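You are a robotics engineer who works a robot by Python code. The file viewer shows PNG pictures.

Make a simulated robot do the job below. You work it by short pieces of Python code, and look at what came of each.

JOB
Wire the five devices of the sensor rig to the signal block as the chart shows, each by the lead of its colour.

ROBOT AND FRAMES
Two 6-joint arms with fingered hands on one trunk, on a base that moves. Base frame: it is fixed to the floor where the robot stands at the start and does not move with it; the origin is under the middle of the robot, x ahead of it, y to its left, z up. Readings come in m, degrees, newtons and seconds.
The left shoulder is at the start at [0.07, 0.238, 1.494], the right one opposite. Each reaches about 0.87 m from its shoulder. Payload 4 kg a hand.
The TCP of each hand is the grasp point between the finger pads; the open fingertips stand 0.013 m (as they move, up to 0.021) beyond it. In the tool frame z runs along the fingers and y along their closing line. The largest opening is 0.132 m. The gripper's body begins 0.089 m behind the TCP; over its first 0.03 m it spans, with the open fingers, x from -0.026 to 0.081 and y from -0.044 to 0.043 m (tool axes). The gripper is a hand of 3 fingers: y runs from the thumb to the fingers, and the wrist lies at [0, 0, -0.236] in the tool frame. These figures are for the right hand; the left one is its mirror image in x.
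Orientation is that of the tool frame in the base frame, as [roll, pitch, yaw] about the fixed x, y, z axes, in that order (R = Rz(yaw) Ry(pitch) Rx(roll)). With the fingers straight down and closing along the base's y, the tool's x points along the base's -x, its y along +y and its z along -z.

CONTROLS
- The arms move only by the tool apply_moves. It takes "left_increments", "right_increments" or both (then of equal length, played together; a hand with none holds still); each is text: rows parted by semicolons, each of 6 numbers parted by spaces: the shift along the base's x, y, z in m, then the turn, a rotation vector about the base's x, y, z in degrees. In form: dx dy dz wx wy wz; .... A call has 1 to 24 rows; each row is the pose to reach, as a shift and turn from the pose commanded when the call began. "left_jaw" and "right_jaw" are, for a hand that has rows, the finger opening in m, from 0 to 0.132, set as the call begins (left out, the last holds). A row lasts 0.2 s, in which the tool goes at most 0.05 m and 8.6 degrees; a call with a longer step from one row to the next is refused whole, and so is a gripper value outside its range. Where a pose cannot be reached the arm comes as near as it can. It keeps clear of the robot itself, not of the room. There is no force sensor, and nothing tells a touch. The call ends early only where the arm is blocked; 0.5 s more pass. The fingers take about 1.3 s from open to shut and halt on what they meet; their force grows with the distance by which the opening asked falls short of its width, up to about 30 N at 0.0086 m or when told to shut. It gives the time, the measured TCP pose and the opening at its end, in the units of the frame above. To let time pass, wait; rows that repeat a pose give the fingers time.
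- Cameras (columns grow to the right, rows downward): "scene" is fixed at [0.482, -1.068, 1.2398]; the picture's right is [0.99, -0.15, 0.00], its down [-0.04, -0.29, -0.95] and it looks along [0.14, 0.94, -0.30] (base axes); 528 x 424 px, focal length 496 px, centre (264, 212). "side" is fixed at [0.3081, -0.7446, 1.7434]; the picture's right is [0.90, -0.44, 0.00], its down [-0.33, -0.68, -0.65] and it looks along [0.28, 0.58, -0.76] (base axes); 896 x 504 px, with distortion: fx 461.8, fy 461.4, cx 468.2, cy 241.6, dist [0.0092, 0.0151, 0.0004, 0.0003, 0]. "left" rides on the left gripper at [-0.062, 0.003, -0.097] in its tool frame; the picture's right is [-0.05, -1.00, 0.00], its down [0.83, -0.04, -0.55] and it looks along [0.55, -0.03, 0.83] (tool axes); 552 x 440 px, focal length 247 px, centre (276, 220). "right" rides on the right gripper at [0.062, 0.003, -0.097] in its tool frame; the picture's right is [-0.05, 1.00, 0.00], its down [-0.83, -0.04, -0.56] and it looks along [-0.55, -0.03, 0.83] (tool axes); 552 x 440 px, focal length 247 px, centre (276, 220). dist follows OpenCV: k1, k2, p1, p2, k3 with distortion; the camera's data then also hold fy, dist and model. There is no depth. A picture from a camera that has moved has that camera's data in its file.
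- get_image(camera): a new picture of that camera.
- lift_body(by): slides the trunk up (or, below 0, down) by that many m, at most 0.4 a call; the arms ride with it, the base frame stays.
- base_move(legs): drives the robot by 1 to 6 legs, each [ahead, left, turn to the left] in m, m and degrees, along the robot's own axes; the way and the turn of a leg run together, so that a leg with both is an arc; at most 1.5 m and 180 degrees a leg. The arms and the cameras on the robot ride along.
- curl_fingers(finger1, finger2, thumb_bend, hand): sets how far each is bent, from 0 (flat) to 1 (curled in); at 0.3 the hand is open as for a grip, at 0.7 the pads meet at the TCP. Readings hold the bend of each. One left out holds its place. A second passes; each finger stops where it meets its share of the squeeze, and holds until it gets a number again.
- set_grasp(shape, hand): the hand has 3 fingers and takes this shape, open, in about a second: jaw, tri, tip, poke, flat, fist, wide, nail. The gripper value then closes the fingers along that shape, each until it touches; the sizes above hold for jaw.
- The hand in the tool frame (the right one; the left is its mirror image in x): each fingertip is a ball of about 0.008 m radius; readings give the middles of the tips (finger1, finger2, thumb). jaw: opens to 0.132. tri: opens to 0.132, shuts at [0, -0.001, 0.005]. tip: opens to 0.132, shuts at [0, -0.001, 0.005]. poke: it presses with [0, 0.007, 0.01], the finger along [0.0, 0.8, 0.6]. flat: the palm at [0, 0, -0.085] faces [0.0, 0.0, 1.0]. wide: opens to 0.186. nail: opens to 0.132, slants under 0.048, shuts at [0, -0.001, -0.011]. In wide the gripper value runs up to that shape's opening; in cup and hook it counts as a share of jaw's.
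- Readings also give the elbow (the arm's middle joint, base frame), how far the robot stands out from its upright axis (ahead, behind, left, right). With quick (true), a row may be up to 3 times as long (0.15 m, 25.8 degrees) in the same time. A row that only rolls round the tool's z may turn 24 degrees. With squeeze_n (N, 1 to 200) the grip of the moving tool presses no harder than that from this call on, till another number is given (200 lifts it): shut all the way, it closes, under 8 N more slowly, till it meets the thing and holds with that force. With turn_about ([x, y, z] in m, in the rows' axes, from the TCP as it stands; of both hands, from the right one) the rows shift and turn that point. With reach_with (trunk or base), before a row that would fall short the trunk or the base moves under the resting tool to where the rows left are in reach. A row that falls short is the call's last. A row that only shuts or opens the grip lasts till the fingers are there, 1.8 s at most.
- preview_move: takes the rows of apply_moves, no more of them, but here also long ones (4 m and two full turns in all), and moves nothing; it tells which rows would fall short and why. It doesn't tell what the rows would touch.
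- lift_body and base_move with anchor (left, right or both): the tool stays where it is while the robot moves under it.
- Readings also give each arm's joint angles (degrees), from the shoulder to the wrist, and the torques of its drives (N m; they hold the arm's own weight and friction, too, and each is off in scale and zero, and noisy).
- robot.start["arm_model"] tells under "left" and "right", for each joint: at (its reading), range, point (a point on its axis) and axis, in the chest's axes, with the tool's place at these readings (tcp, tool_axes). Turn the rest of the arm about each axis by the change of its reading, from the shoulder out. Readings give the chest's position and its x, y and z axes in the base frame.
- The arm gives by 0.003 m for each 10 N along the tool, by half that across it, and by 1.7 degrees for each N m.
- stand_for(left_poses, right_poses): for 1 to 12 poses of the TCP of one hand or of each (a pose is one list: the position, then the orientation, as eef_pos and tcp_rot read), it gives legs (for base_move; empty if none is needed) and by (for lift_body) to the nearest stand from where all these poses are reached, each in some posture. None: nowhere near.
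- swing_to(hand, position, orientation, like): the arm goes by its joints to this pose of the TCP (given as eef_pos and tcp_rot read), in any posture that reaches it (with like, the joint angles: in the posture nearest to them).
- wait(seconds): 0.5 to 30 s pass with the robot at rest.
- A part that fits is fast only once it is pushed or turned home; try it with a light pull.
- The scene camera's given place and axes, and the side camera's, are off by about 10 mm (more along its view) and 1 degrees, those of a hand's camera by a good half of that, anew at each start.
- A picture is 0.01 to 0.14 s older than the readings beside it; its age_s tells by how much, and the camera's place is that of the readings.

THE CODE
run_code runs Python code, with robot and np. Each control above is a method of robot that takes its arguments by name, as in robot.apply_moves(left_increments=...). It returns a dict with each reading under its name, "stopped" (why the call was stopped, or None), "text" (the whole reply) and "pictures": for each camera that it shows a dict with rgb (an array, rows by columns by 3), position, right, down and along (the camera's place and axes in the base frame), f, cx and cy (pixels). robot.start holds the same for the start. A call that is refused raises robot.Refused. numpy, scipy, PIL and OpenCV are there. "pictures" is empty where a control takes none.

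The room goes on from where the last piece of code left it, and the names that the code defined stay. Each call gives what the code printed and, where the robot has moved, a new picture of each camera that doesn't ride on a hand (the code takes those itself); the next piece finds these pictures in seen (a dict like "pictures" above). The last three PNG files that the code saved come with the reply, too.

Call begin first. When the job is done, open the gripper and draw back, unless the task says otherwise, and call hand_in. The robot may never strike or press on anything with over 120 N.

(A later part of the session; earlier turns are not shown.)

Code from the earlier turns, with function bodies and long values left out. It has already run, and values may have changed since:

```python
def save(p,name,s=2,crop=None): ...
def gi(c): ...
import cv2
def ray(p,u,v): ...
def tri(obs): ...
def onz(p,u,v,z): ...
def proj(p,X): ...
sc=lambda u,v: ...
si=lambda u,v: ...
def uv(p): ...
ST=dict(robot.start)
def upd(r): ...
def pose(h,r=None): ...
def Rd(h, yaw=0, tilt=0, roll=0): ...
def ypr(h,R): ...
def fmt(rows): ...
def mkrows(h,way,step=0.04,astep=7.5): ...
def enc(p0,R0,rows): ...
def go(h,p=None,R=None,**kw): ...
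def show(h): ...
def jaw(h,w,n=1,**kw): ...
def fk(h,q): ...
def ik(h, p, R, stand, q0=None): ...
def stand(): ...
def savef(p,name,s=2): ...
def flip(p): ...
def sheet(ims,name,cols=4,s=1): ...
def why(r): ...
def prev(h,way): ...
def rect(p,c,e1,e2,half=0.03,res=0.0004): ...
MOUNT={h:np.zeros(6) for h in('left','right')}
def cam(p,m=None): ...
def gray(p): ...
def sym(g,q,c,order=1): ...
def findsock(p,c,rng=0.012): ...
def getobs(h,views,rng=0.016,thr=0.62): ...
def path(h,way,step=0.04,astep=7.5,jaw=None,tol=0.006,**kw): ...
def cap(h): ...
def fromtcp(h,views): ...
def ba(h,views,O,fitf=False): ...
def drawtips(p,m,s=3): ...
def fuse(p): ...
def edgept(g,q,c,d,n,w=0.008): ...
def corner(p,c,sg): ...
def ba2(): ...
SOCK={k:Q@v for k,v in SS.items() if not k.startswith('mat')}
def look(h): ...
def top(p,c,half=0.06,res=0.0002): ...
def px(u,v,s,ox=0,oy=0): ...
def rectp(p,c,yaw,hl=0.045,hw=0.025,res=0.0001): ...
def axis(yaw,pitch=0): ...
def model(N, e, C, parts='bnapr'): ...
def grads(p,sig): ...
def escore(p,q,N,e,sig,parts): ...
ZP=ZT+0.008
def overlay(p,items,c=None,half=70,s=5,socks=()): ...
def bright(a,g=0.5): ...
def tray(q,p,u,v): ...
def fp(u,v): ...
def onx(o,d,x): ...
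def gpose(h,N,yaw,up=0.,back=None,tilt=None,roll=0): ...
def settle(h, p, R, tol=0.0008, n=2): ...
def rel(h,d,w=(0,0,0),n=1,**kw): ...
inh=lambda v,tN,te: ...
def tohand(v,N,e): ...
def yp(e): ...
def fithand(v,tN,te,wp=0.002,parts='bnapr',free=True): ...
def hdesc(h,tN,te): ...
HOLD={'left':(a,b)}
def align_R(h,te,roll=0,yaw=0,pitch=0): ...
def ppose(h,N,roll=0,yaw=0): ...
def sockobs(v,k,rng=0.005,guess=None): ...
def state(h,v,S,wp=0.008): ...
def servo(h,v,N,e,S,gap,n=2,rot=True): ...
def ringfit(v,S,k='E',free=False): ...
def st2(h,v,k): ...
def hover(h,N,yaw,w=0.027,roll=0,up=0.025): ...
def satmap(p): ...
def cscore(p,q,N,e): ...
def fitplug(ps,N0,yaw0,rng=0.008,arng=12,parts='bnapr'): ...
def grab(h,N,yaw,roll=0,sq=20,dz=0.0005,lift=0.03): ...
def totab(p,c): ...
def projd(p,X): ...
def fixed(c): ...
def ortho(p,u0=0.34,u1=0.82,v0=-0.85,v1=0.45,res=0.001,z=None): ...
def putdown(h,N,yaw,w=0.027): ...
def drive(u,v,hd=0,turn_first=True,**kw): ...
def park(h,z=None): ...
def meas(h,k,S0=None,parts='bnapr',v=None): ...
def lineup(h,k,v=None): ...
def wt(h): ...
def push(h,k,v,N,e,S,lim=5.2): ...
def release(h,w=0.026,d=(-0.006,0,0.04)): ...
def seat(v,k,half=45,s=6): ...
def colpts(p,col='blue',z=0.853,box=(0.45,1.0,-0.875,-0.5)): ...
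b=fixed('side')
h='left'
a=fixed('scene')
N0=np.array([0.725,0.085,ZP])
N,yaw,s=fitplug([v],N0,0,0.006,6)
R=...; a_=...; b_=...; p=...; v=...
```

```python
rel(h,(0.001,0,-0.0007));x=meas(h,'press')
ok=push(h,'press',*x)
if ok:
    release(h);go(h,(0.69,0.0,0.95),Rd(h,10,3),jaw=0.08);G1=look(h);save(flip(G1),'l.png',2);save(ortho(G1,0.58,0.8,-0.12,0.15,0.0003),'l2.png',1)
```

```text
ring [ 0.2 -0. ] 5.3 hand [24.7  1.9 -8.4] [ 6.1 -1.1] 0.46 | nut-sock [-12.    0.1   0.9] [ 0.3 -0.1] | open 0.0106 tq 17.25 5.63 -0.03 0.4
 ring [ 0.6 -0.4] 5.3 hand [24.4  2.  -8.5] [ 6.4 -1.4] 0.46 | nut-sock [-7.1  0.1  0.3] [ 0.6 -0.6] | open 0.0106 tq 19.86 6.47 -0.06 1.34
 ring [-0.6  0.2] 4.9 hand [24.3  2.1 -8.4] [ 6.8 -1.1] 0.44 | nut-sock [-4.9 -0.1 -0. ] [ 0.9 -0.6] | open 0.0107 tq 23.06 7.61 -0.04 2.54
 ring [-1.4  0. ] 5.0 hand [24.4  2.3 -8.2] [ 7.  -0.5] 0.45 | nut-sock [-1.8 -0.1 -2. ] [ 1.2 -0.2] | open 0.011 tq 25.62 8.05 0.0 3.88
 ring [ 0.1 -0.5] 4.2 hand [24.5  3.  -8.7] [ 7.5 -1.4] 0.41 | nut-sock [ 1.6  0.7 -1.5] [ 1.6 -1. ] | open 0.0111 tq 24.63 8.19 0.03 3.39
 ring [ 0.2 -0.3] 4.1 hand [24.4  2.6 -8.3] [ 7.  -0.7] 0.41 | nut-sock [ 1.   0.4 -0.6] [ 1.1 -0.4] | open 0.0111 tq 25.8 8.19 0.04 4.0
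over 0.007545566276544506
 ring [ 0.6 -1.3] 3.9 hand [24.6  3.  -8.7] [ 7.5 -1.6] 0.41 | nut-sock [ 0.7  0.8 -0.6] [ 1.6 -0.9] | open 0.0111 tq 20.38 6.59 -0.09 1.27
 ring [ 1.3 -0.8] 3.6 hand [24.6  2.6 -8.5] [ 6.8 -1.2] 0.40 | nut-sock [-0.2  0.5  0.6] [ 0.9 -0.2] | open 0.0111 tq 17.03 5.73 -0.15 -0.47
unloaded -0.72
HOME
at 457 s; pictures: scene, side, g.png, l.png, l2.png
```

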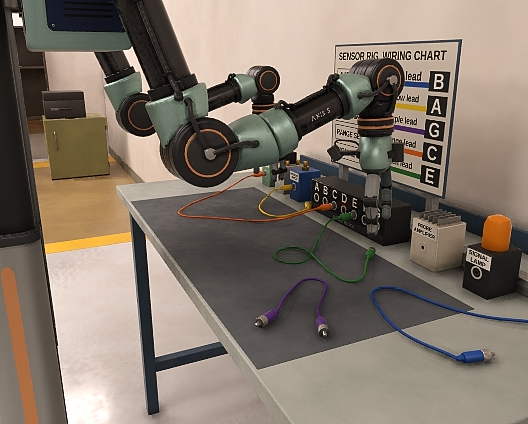

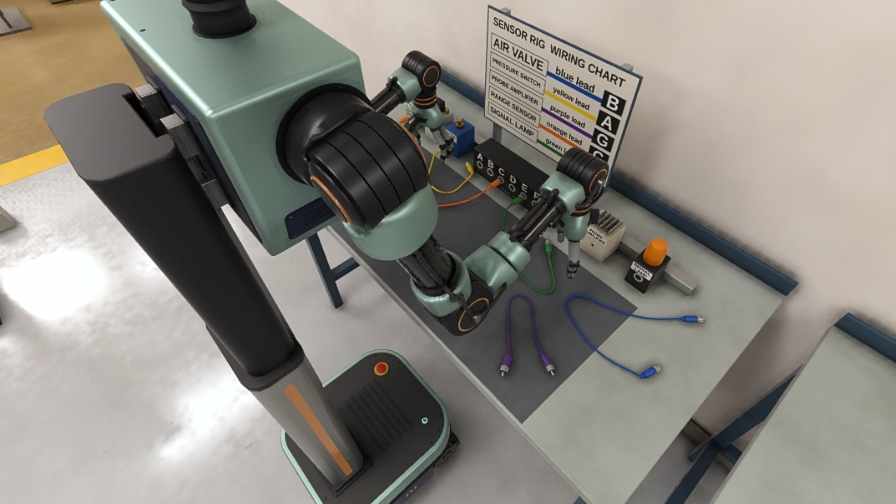

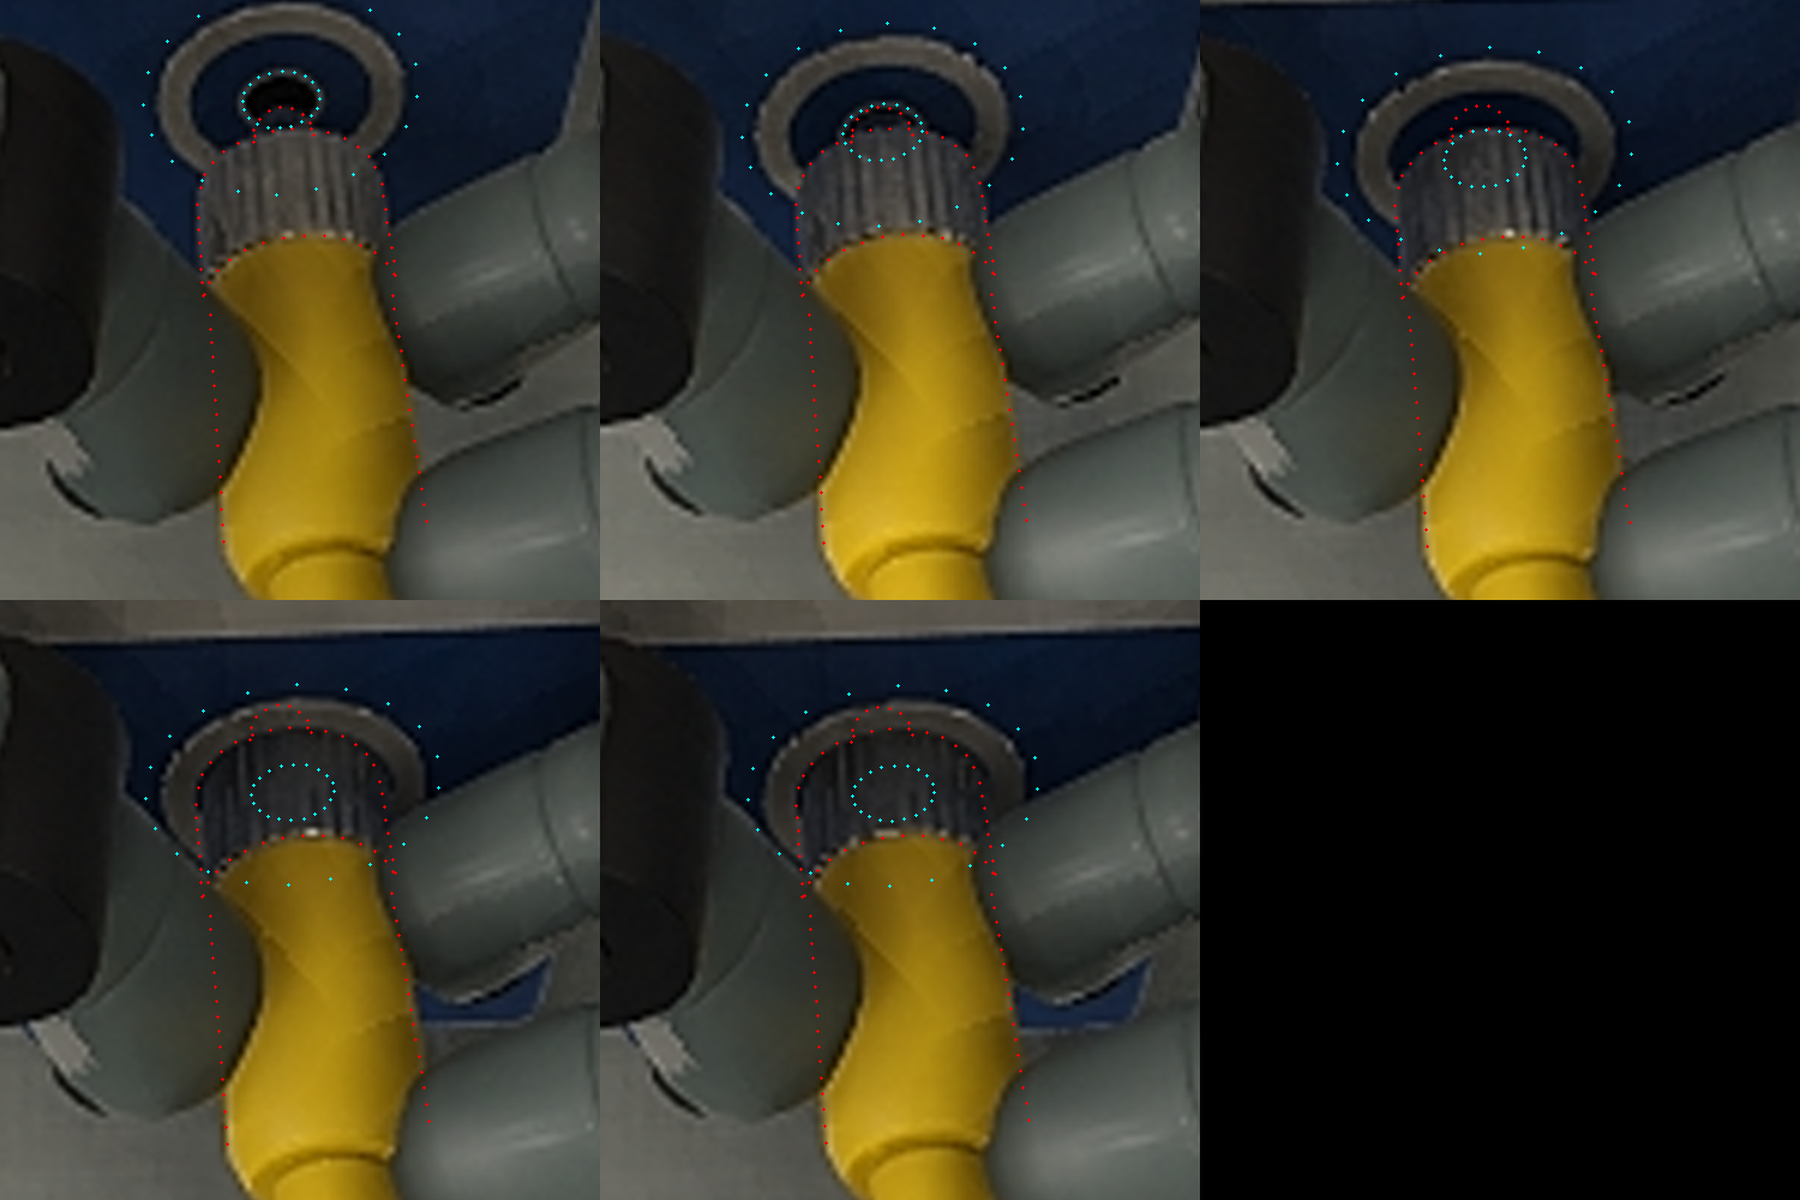

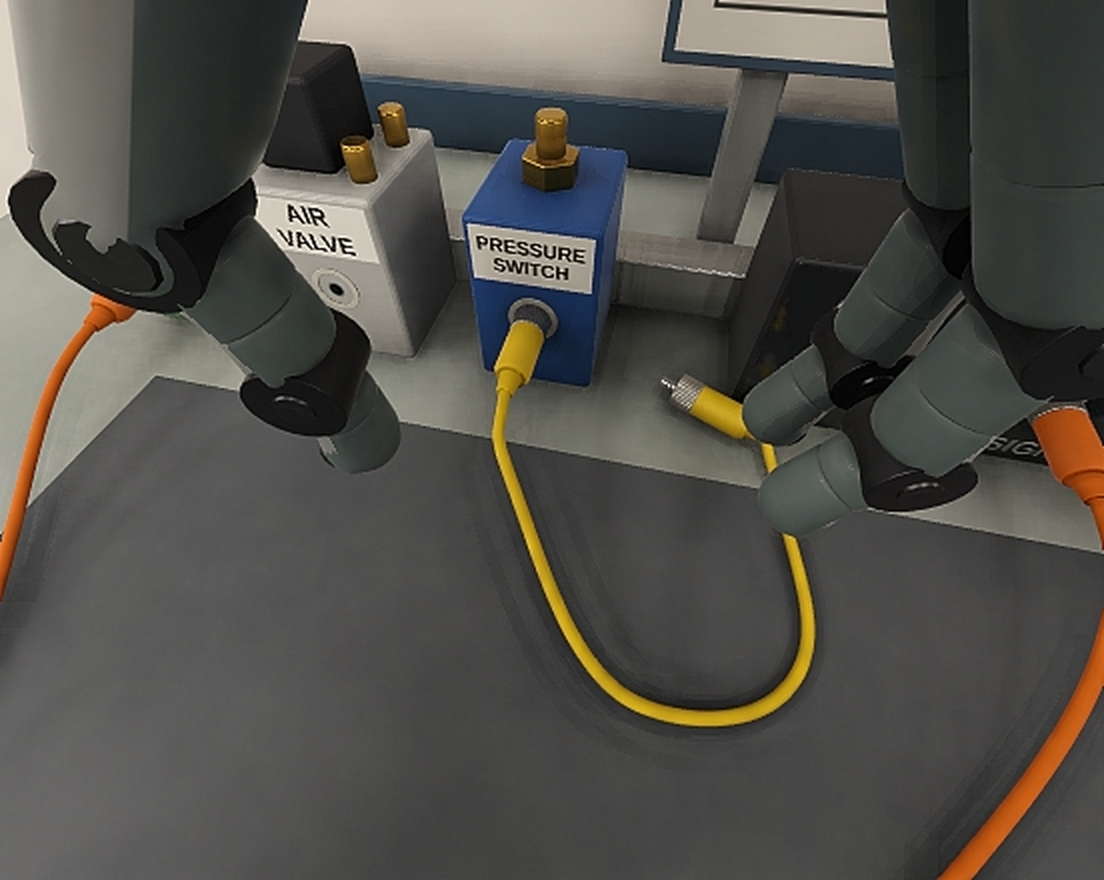

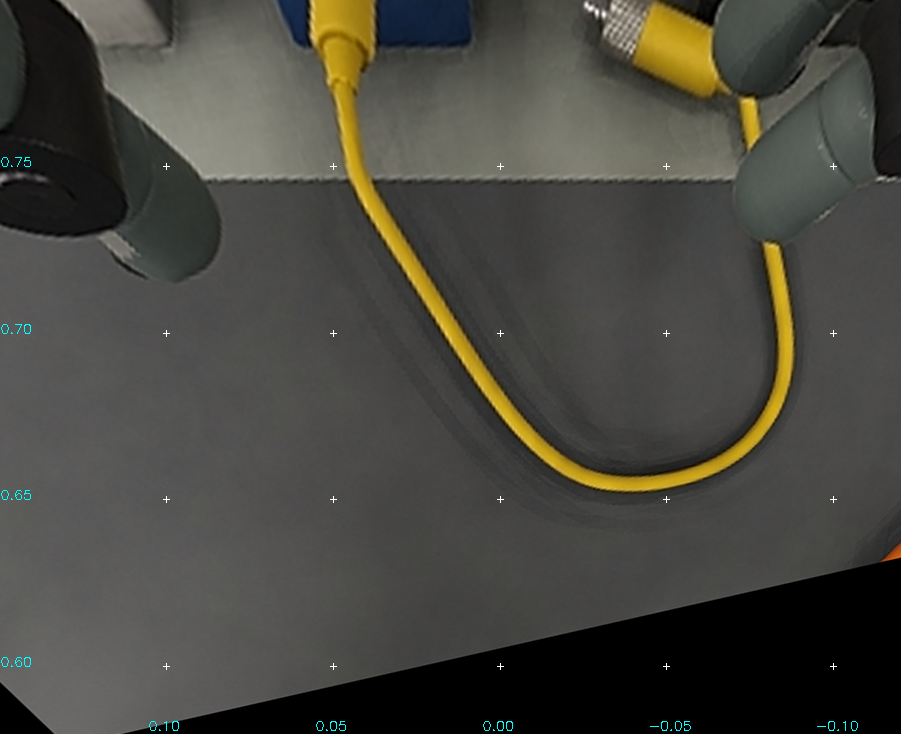

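```python
from scipy import ndimage as ndi
def blobs(p,col,box):
    # plug bodies in the top view: centre, yaw (pin direction)
    res=0.0005;q=cam(p) if p['h'] in MOUNT else p
    U,Vv=np.meshgrid(np.arange(box[0],box[1],res),np.arange(box[2],box[3],res),indexing='ij');X=np.stack([U,Vv,0*U+ZP],-1)
    m=projd(q,X).astype(np.float32);im=cv2.remap(p['rgb'],m[...,0]-.5,m[...,1]-.5,cv2.INTER_LINEAR)
    hsv=cv2.cvtColor(im,cv2.COLOR_RGB2HSV).astype(int);lo,hi={'blue':(102,120),'purple':(126,152),'yellow':(19,32),'green':(48,72),'orange':(6,17)}[col]
    M=((hsv[...,0]>=lo)&(hsv[...,0]<=hi)&(hsv[...,1]>115)&(hsv[...,2]>35)).astype(np.uint8)
    O=cv2.morphologyEx(M,cv2.MORPH_OPEN,cv2.getStructuringElement(cv2.MORPH_ELLIPSE,(23,23)));L,n=ndi.label(O);out=[]
    for i in range(1,n+1):
        Pn=X[L==i][:,:2]
        if not 700<len(Pn)<3200: continue
        c=Pn.mean(0);e=np.linalg.svd(Pn-c,full_matrices=False)[2][0];D=X[(M>0)&(O==0)][:,:2]-c;D=D[(np.abs(D@[e[1],-e[0]])<0.005)&(np.abs(D@e)<0.024)]
        if len(D) and (D@e).mean()>0: e=-e
        out.append((np.r_[c+0.0245*e,ZP],np.degrees(np.arctan2(e[1],e[0]))))
    return out
def findplug(p,col,box):
    r=[fitplug([p],N,y,0.004,12) for N,y in blobs(p,col,box)];return sorted(r,key=lambda x:-x[2])
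drive(0.19,-0.30,0)
R=Rd(h,0,2.5);go(h,(0.70,-0.04,0.92),R,jaw=0.012);G1=look(h);save(ortho(G1,0.58,0.8,-0.15,0.12,0.0004),'l2.png',1)
X=colpts(G1,'yellow',box=(0.6,0.69,-0.12,0.05));print(len(X),X.min(0),X.max(0))
if 0.635<X[:,0].min()<0.665:
    path(h,[((0.70,-0.04,0.875),R),((0.70,-0.04,0.8642),R)],step=0.015)
    rel(h,(-0.075,0.025,0),n=10);upd(robot.wait(seconds=1));G2=look(h);rel(h,(0.004,0,0.002));rel(h,(0.01,0,0.05),n=5)
    go(h,(0.66,-0.03,0.94),R,jaw=0.09);upd(robot.wait(seconds=2));G3=look(h)
    sheet([flip(G2),flip(G3)],'l.png',2,1.7);print(findplug(G3,'yellow',(0.6,0.785,-0.16,0.1)))
```

```text
stand [ 0.1853 -0.296   0.0578  1.4184]
2073 [ 0.6526 -0.0885  0.853 ] [0.6898 0.0146 0.853 ]
[(array([0.7295, 0.0086, 0.8574]), np.float64(61.623273433605064), np.float64(0.7494638001751565))]
at 472 s; pictures: scene, side, l2.png, l.png
```

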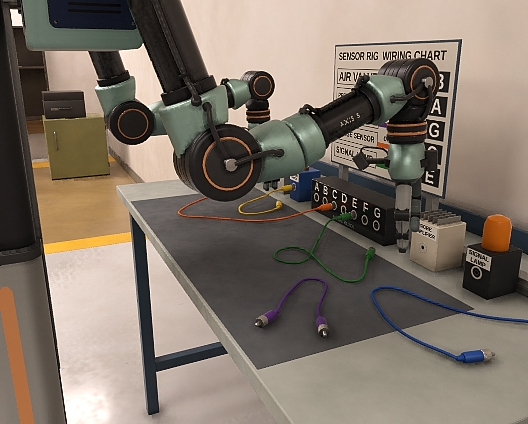

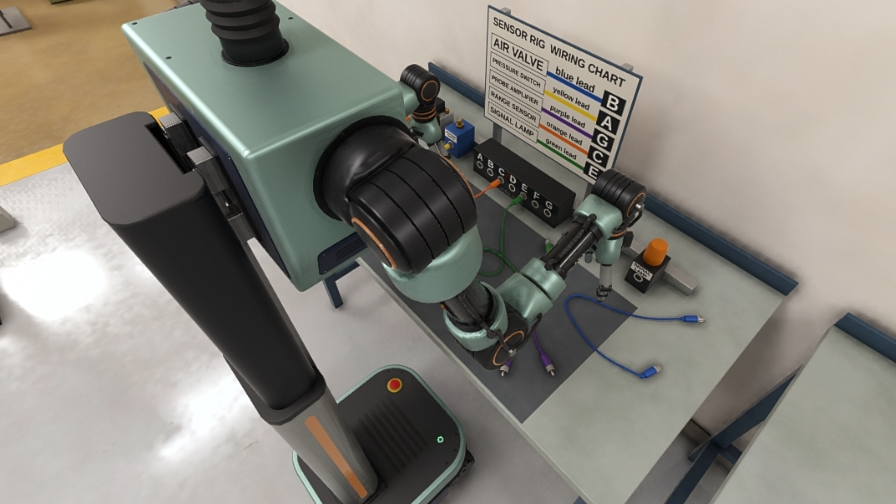

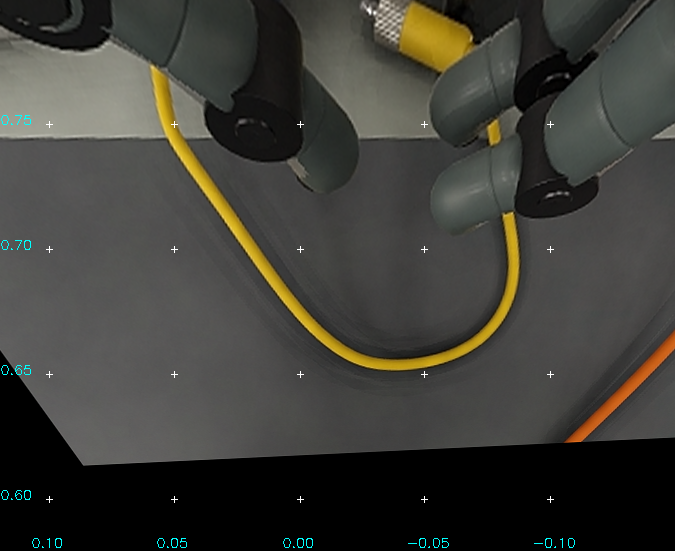

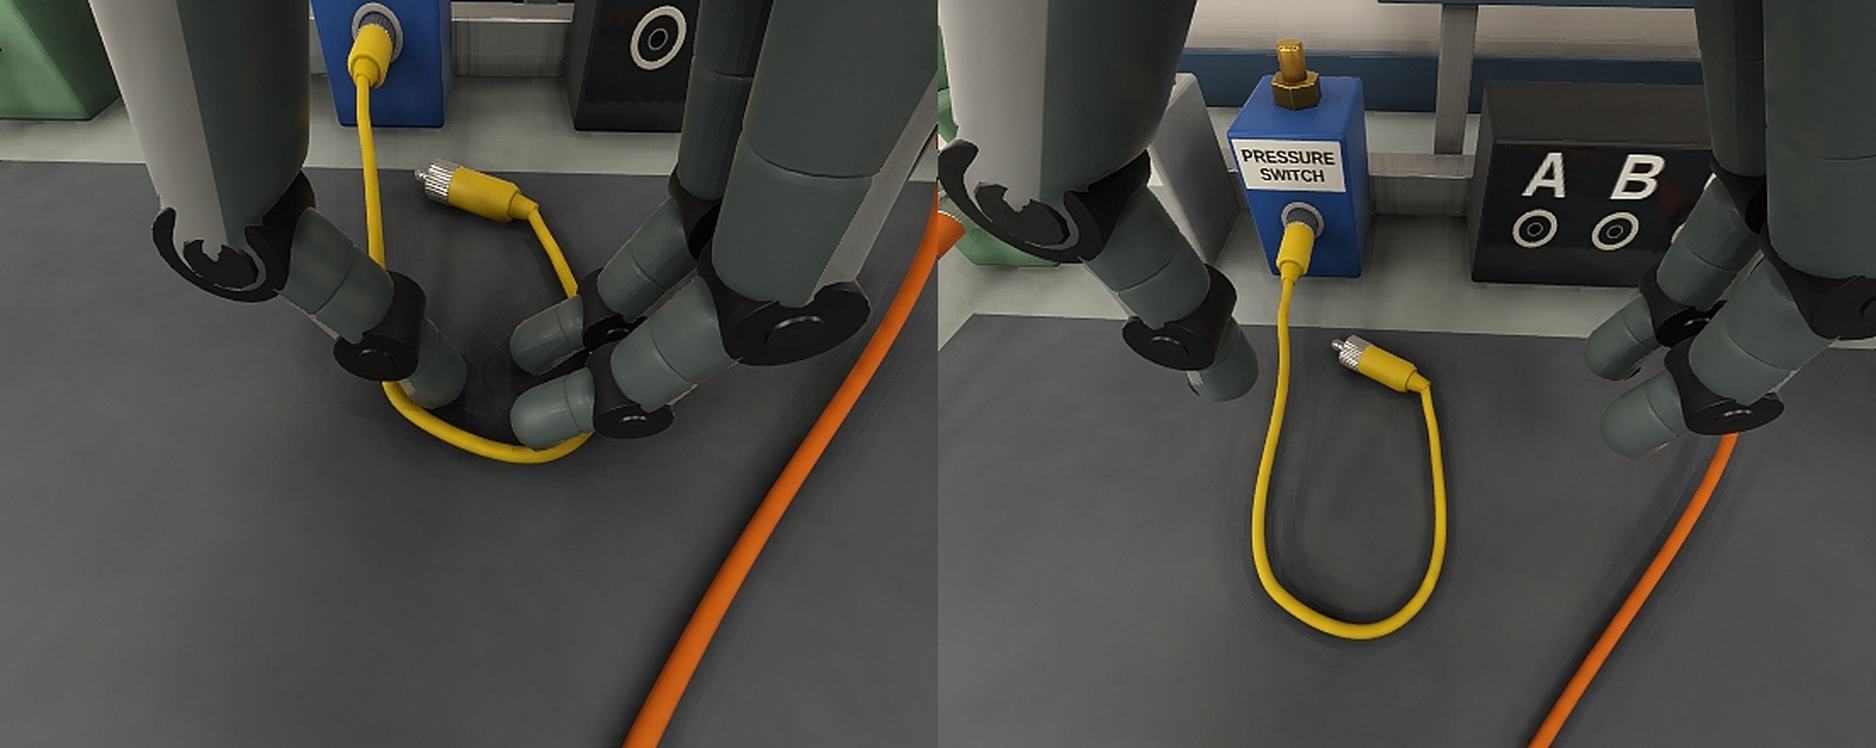

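```python
BACK=0.023
def levelhold(h):
    a_,b_=HOLD[h];B=Rd(h);y_,p_=yp(B@b_);HOLD[h]=(a_,B.T@axis(y_,np.clip(p_,-3,-1.8)))
def held(h): return ST[h+'_opening']>0.0075
c=findplug(look(h),'yellow',(0.6,0.785,-0.16,0.1))[0];print(c)
r=hover(h,c[0],c[1],w=0.027);save(overlay(r[3],[(r[0],axis(r[1]))],half=110,s=3),'l2.png',1)
v=grab(h,r[0],r[1],sq=26) if r[2]>0.4 else None
if v is not None and held(h):
    levelhold(h);go(h,(0.70,-0.06,0.90),Rd(h,15,2.5),step=0.02,astep=6)
    p,R=ppose(h,SOCK['A']-[0.04,0,0]);go(h,p,R,step=0.02);v=look(h);save(flip(v),'l.png',2)
    x=lineup(h,'A',v)
```

```text
(array([0.7295, 0.0086, 0.8574]), np.float64(61.565825713749476), np.float64(0.7626801926056155))
hover fit [0.7297 0.0095 0.8574] 63.0 0.72
low fit [0.73   0.0089 0.8574] 63.0 0.73 [15.42, 0.94, -0.52, 5.56, -0.06, 0.4, -0.33]
down err [ 0.  -1.3  0.7] plug (array([22.9,  1.7, -8.1]), array([ 0.1, -2.5])) 0.72 [13.45, 1.05, -0.51, 4.27, 0.05, 0.24, -0.3]
shut (array([24.1,  3.4, -7.9]), array([ 7.4, -2.4])) 0.5 0.0108 [[-0.0116, 0.0129, 0.0048], [0.0119, 0.0103, 0.0055], [0.0004, -0.0126, 0.0025]]
lifted (array([24.2,  3.5, -8.5]), array([ 7.6, -2.4])) 0.46 0.01 [[-0.0116, 0.0129, 0.0048], [0.0119, 0.0103, 0.0055], [-0.0006, -0.0127, 0.004]]
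 ring [ 0.2 -0.7] 11.0 hand [24.1  3.6 -8.1] [ 7.7 -0.9] 0.45 | nut-sock [-38.9   1.4  -0.7] [0.4 1.6] | open 0.01 tq 15.63 5.56 -0.06 0.33
 ring [ 1.1 -0.6] 9.0 hand [24.   3.5 -8. ] [ 7.8 -0.8] 0.47 | nut-sock [-22.8  -0.2   2. ] [-0.2  0.2] | open 0.01 tq 17.61 5.52 -0.01 0.39
 ring [ 0.2 -0. ] 8.8 hand [24.   3.4 -8.5] [ 7.5 -1.9] 0.43 | nut-sock [-12.2   0.8  -0.8] [-0.4 -0.8] | open 0.0101 tq 17.15 5.79 -0.06 0.36
 ring [ 1.  -0.5] 7.8 hand [23.9  3.5 -8.5] [ 7.8 -1.9] 0.43 | nut-sock [-12.   -0.2   0.5] [-0.2 -0.8] | open 0.0101 tq 17.69 5.67 0.0 0.39
at 489 s; pictures: scene, side, l2.png, g.png, l.png
```

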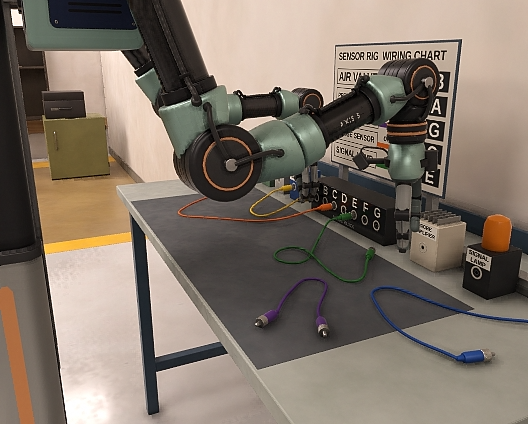

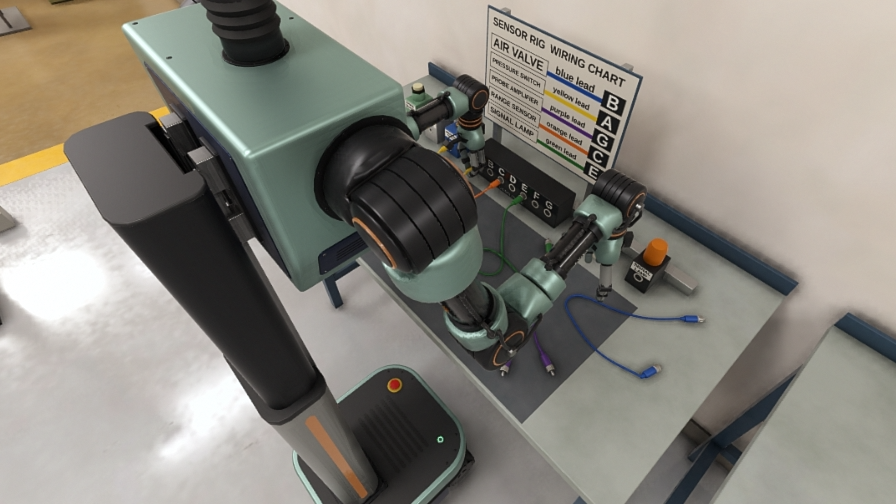

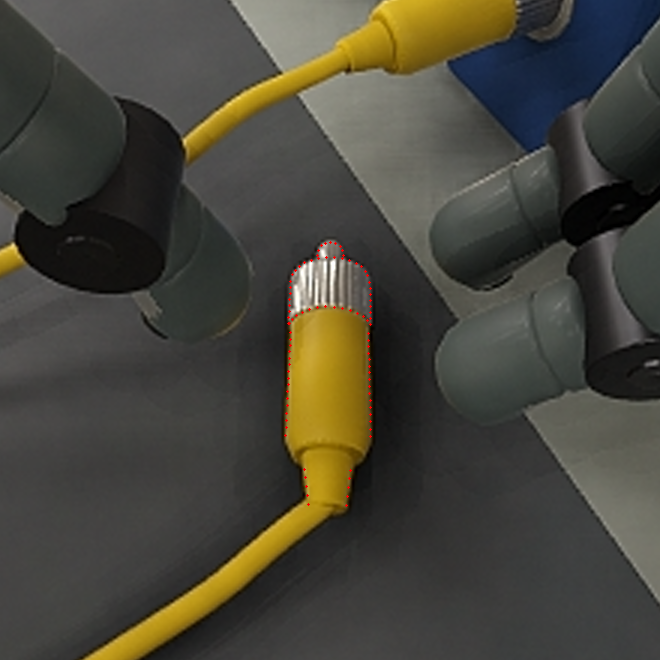

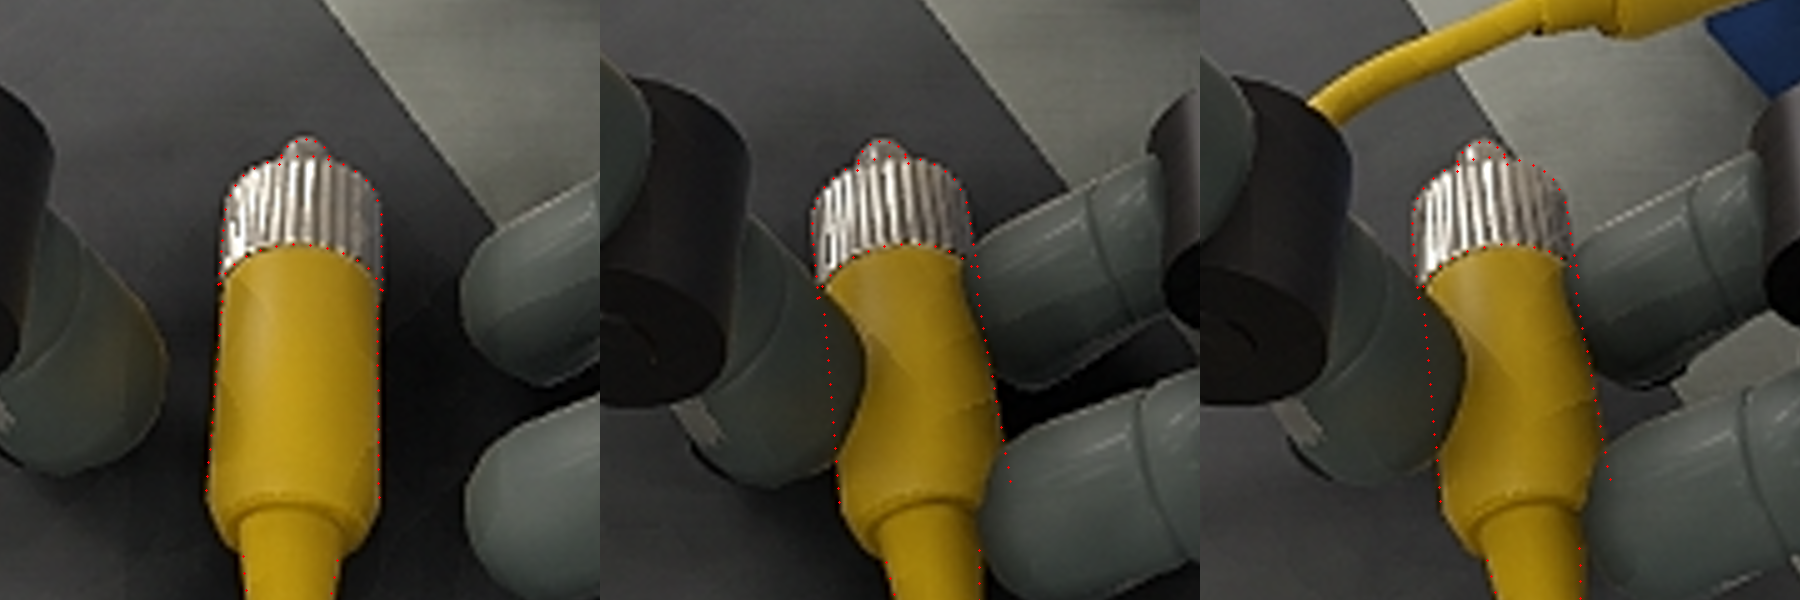

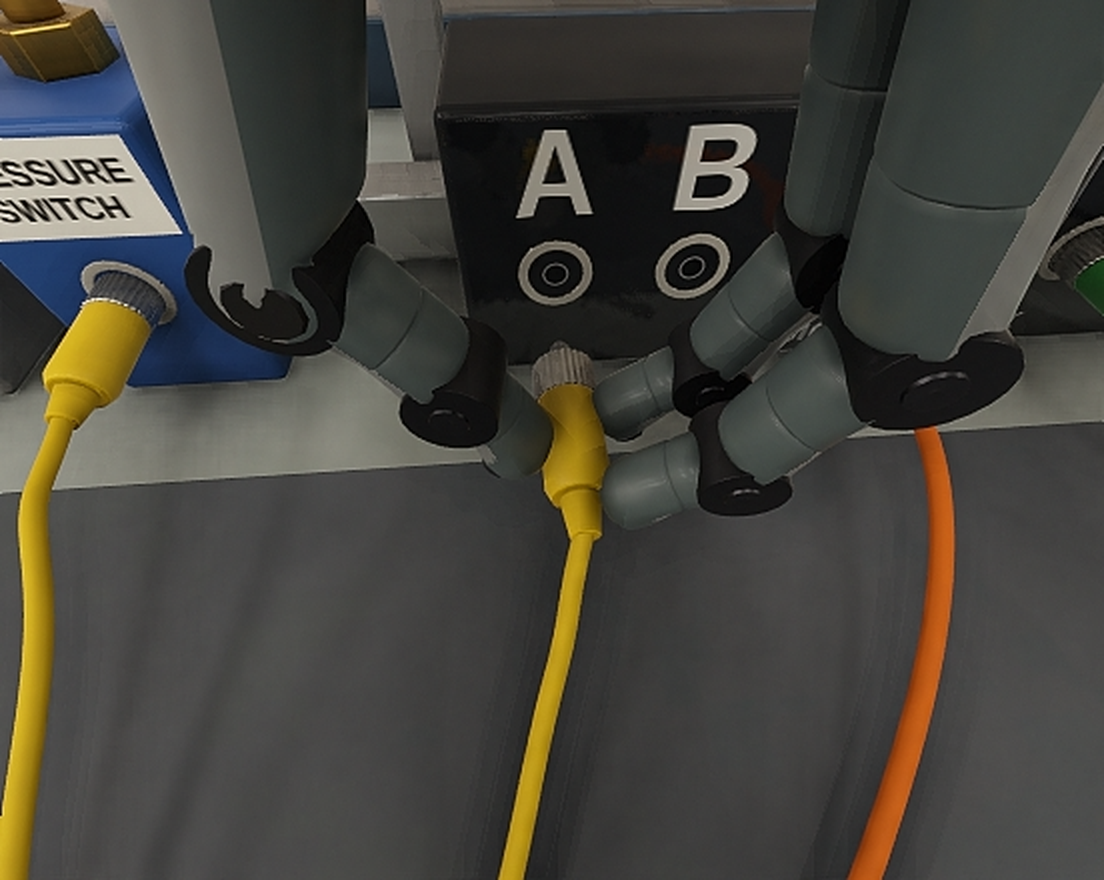

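```python
ok=push(h,'A',*x)
if ok:
    release(h);go(h,(0.68,-0.04,0.96),Rd(h,0,3),jaw=0.10);G1=look(h);save(flip(G1),'l.png',2);park(h)
```

```text
ring [-0.6  0.5] 7.2 hand [23.7  3.8 -8.4] [ 8.5 -1.8] 0.43 | nut-sock [-6.1 -0.  -0.4] [ 0.7 -0.9] | open 0.01 tq 20.53 6.53 0.13 1.66
 ring [-0.2  0.1] 7.0 hand [23.7  3.9 -8.1] [ 8.7 -1.2] 0.43 | nut-sock [-4.5 -0.1 -0.3] [ 0.9 -0.6] | open 0.01 tq 23.64 7.31 0.21 3.0
 ring [-0.8 -0.4] 5.3 hand [23.7  5.  -7.9] [10.4 -0.8] 0.40 | nut-sock [ 0.4  0.9 -0.2] [ 2.5 -0.2] | open 0.01 tq 23.93 7.36 0.25 3.01
 ring [-0.3 -0.4] 4.7 hand [23.7  4.8 -8.2] [10.1 -1.2] 0.38 | nut-sock [ 0.4  1.  -0.2] [ 2.1 -0.6] | open 0.01 tq 24.77 7.88 0.14 3.37
over 0.005076073511708742
 ring [-0.5 -0.2] 5.1 hand [24.1  3.3 -8.1] [ 7.8 -1.3] 0.38 | nut-sock [ 0.7 -0.5 -0.4] [-0.1 -0.3] | open 0.0097 tq 19.38 6.28 0.16 1.31
 ring [1.  0.2] 4.9 hand [24.   5.  -8.5] [10.  -1.8] 0.38 | nut-sock [0.1 1.  0. ] [ 2.1 -0.6] | open 0.0097 tq 15.77 4.53 0.37 -0.68
unloaded -0.36
HOME
at 503 s; pictures: scene, side, g.png, l.png
```

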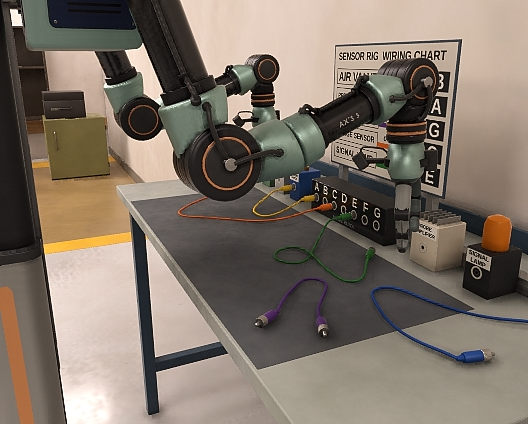

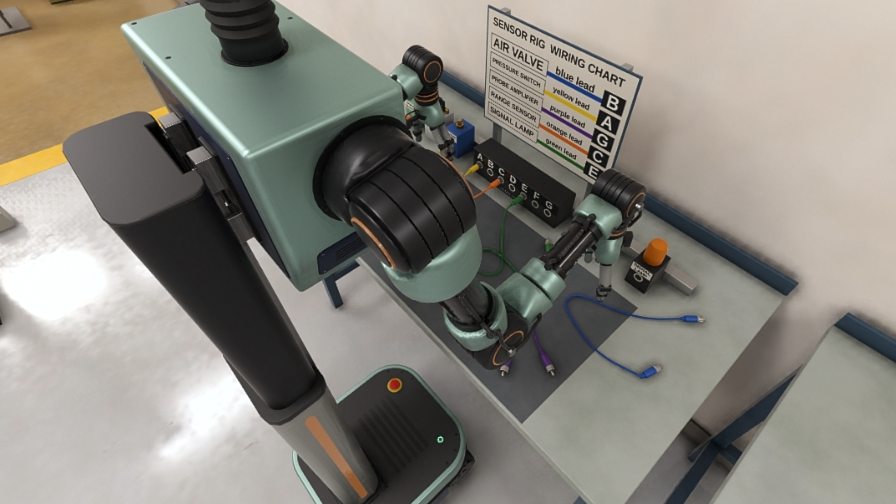

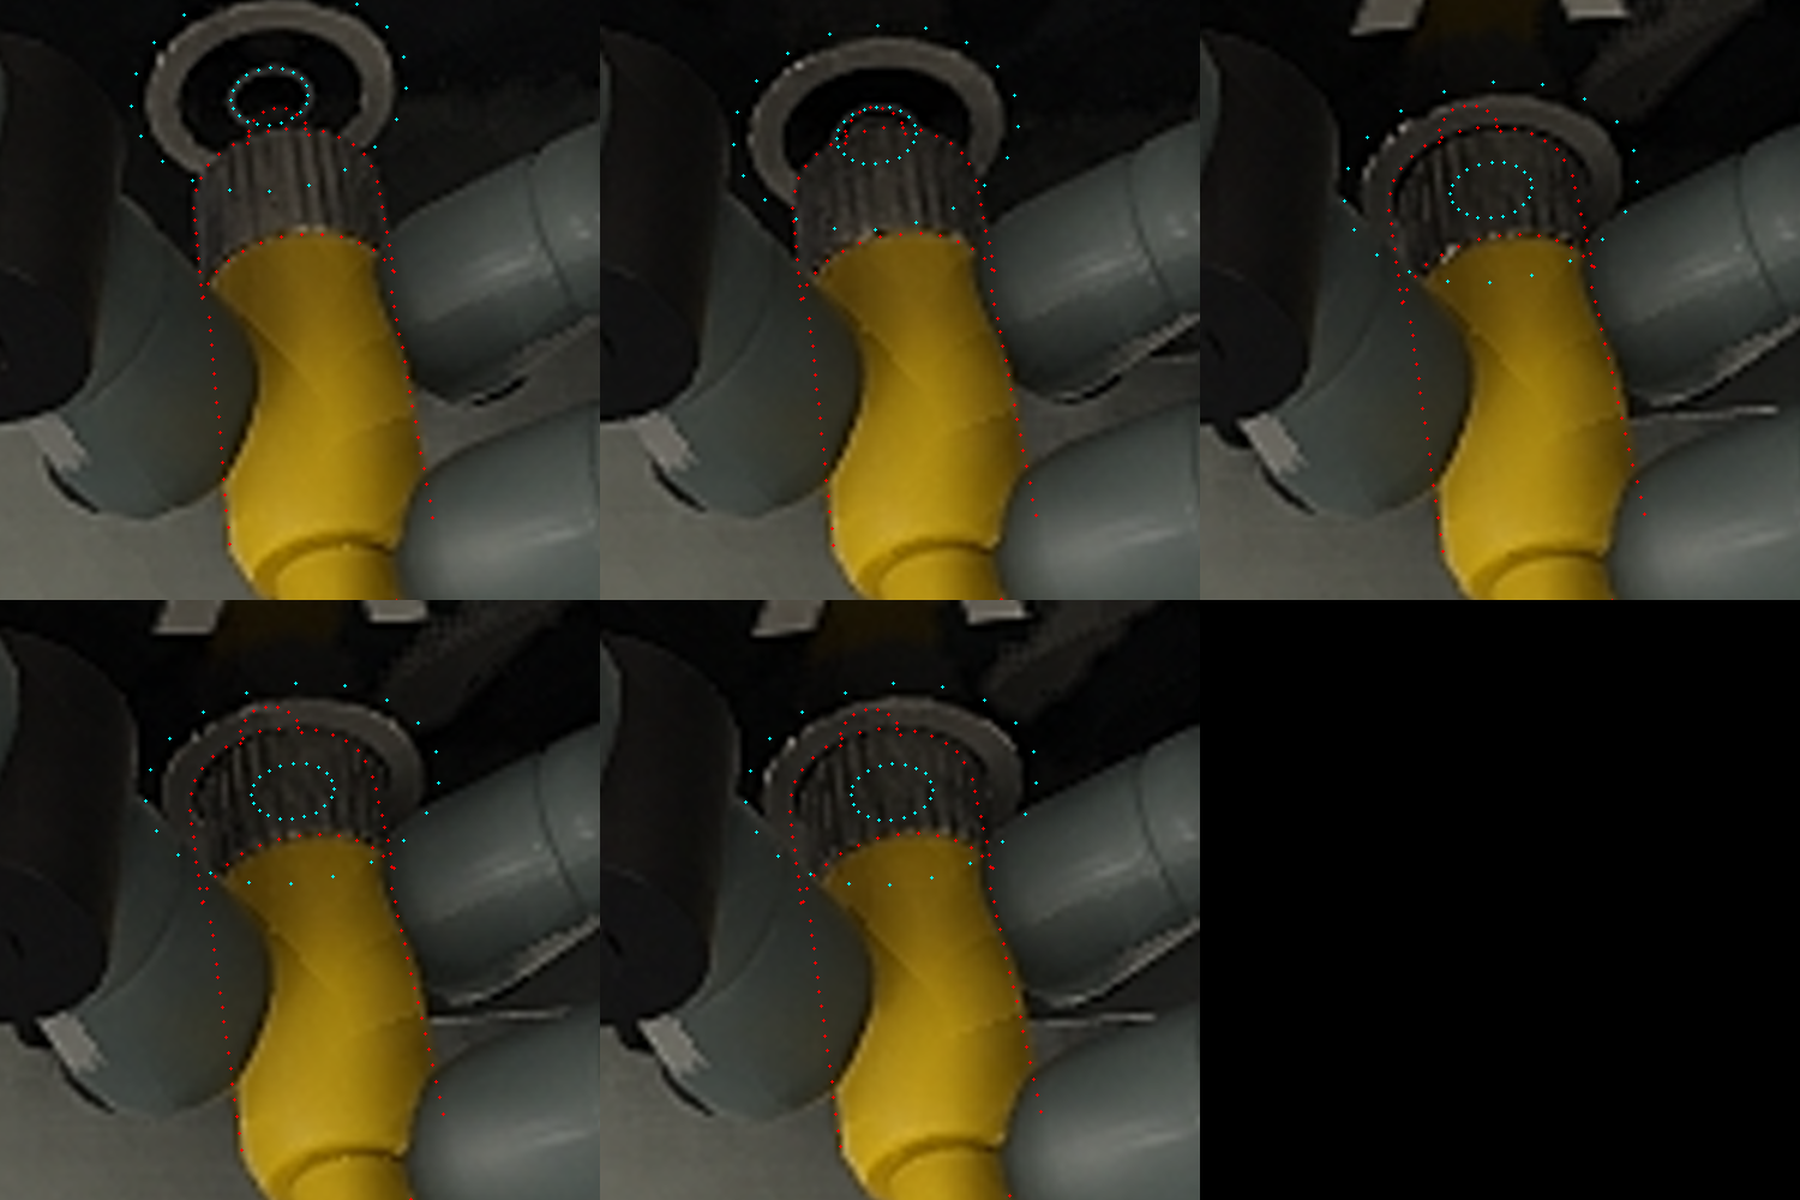

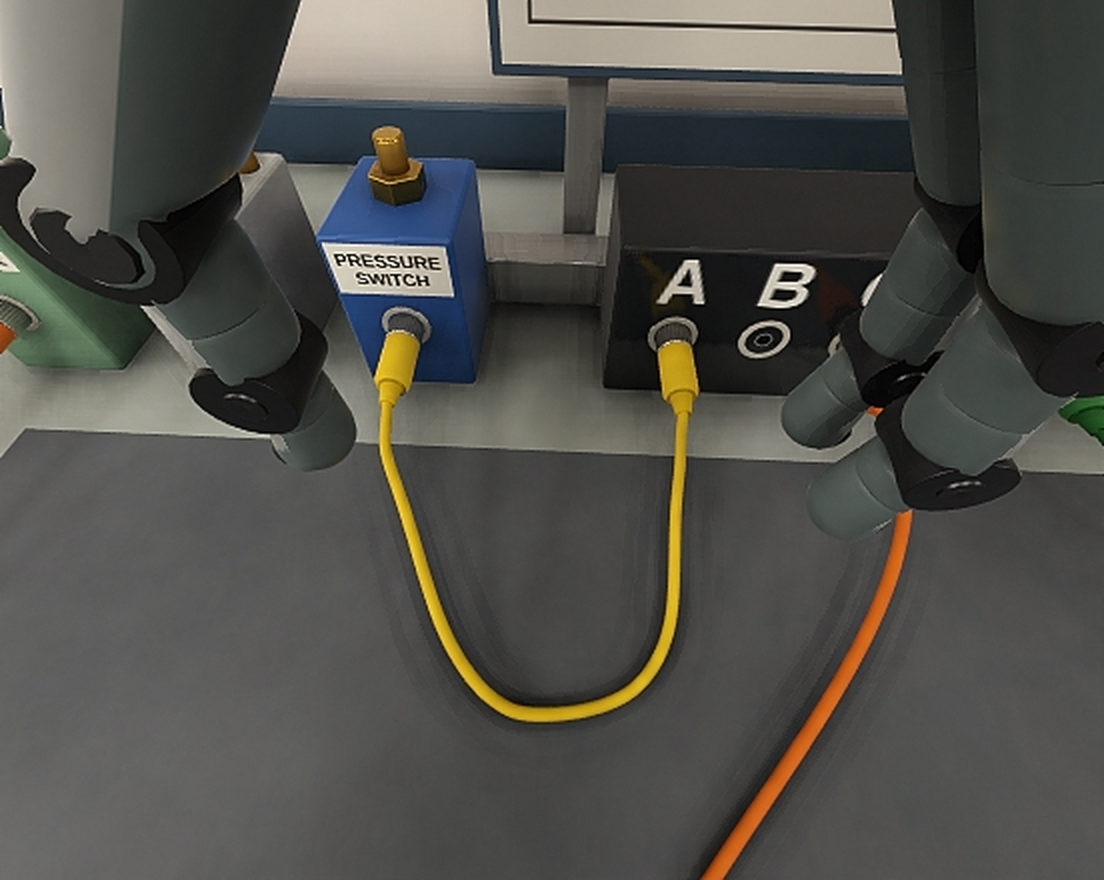

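```python
h='right';drive(0.06,-0.48,0)
go(h,(0.60,-0.755,0.93),Rd(h,-8,2.5),jaw=0.08);G1=look(h)
c=findplug(G1,'blue',(0.55,0.72,-0.85,-0.68));print(c);c=c[0]
r=hover(h,c[0],c[1],w=0.030);save(overlay(r[3],[(r[0],axis(r[1]))],half=90),'r.png',1)
st=(0.06,-0.48,0,1.494)
for p,t in(((0.64,-0.72,1.05),12),((0.66,-0.70,1.2),45),((0.68,-0.68,1.35),68),((0.68,-0.68,1.50),85)): print(ik(h,p,Rd(h,0,t),st))
```

```text
stand [ 0.0681 -0.4761 -0.0422  1.418 ]
[(array([ 0.6553, -0.7631,  0.8574]), np.float64(-14.822702844137002), np.float64(0.4778529618612517))]
hover fit [ 0.6549 -0.7626  0.8574] -14.8 0.44
(array([ 23.,   1.,   0.,  84.,   1., -96., -90.]), np.float64(0.0), array([ 0.28, -0.72,  1.21]))
(array([ 13.,  -4.,   0., 116.,  -4., -84., -92.]), np.float64(0.0), array([ 0.23, -0.69,  1.19]))
(array([ 17., -13.,   0., 126.,  -9., -75., -98.]), np.float64(0.0), array([ 0.25, -0.64,  1.21]))
(array([  29.,  -15.,    0.,  130.,   -9.,  -74., -100.]), np.float64(0.0), array([ 0.31, -0.63,  1.24]))
at 509 s; pictures: scene, side, r.png
```

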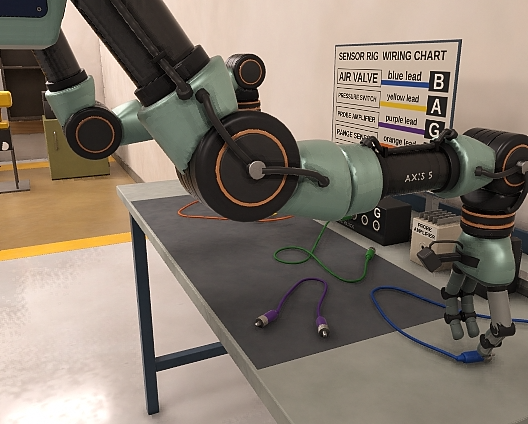

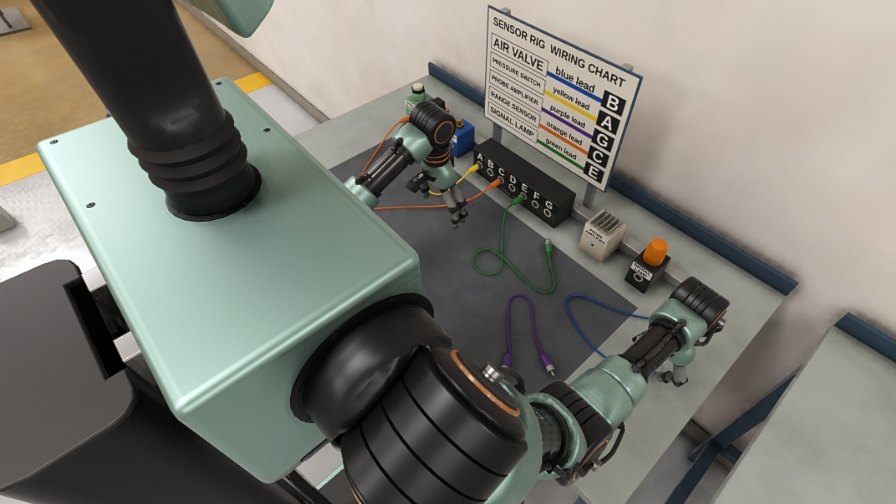

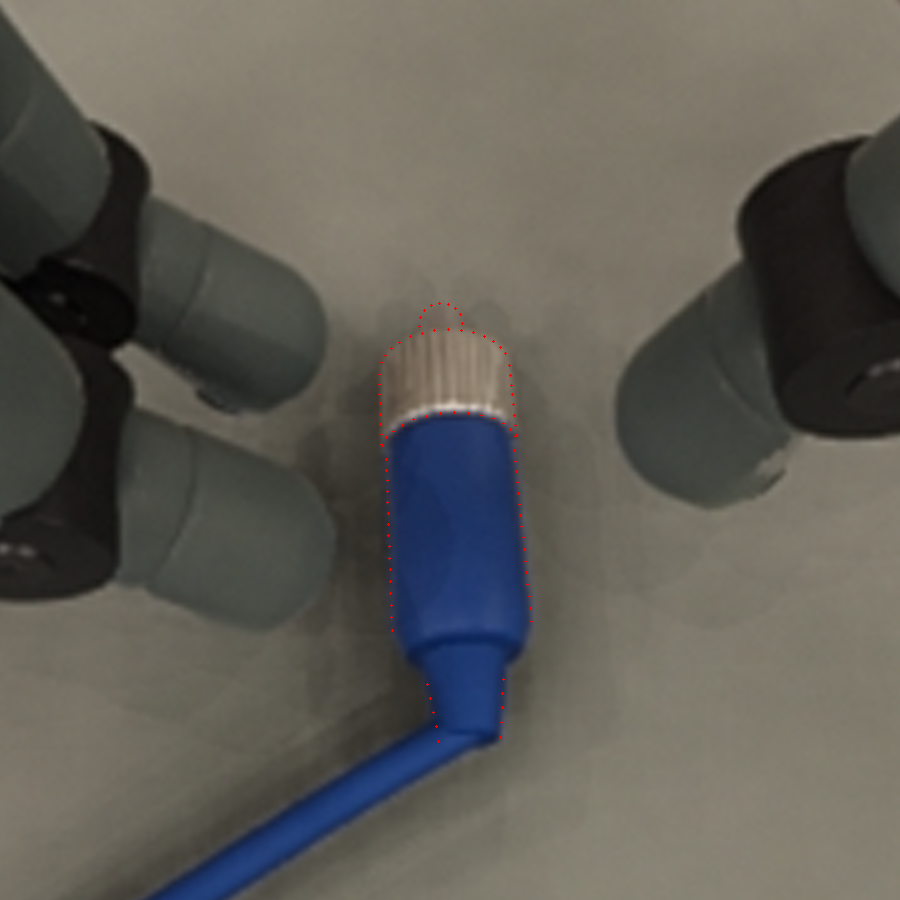

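```python
v=grab(h,r[0],r[1],sq=20)
```

```text
low fit [ 0.6562 -0.7629  0.8574] -15.0 0.44 [13.77, 0.31, 0.16, 5.6, -0.13, 0.23, 0.05]
down err [1.5 1.6 0.7] plug (array([21.5, -1.9, -8.1]), array([-0.2, -2.6])) 0.44 [12.27, 1.71, 0.04, 4.89, -0.2, 0.25, 0.01]
shut (array([21.7, -1.6, -8.1]), array([-3.9, -2.3])) 0.32 0.0124 [[0.0118, 0.0129, 0.0035], [-0.0121, 0.0119, 0.0048], [0.0003, -0.0132, 0.0035]]
lifted (array([21.8, -1.6, -8.7]), array([-3.7, -2.6])) 0.34 0.0124 [[0.0118, 0.0129, 0.0035], [-0.0121, 0.0119, 0.0048], [0.0003, -0.0132, 0.0035]]
at 517 s; pictures: scene, side, g.png
```

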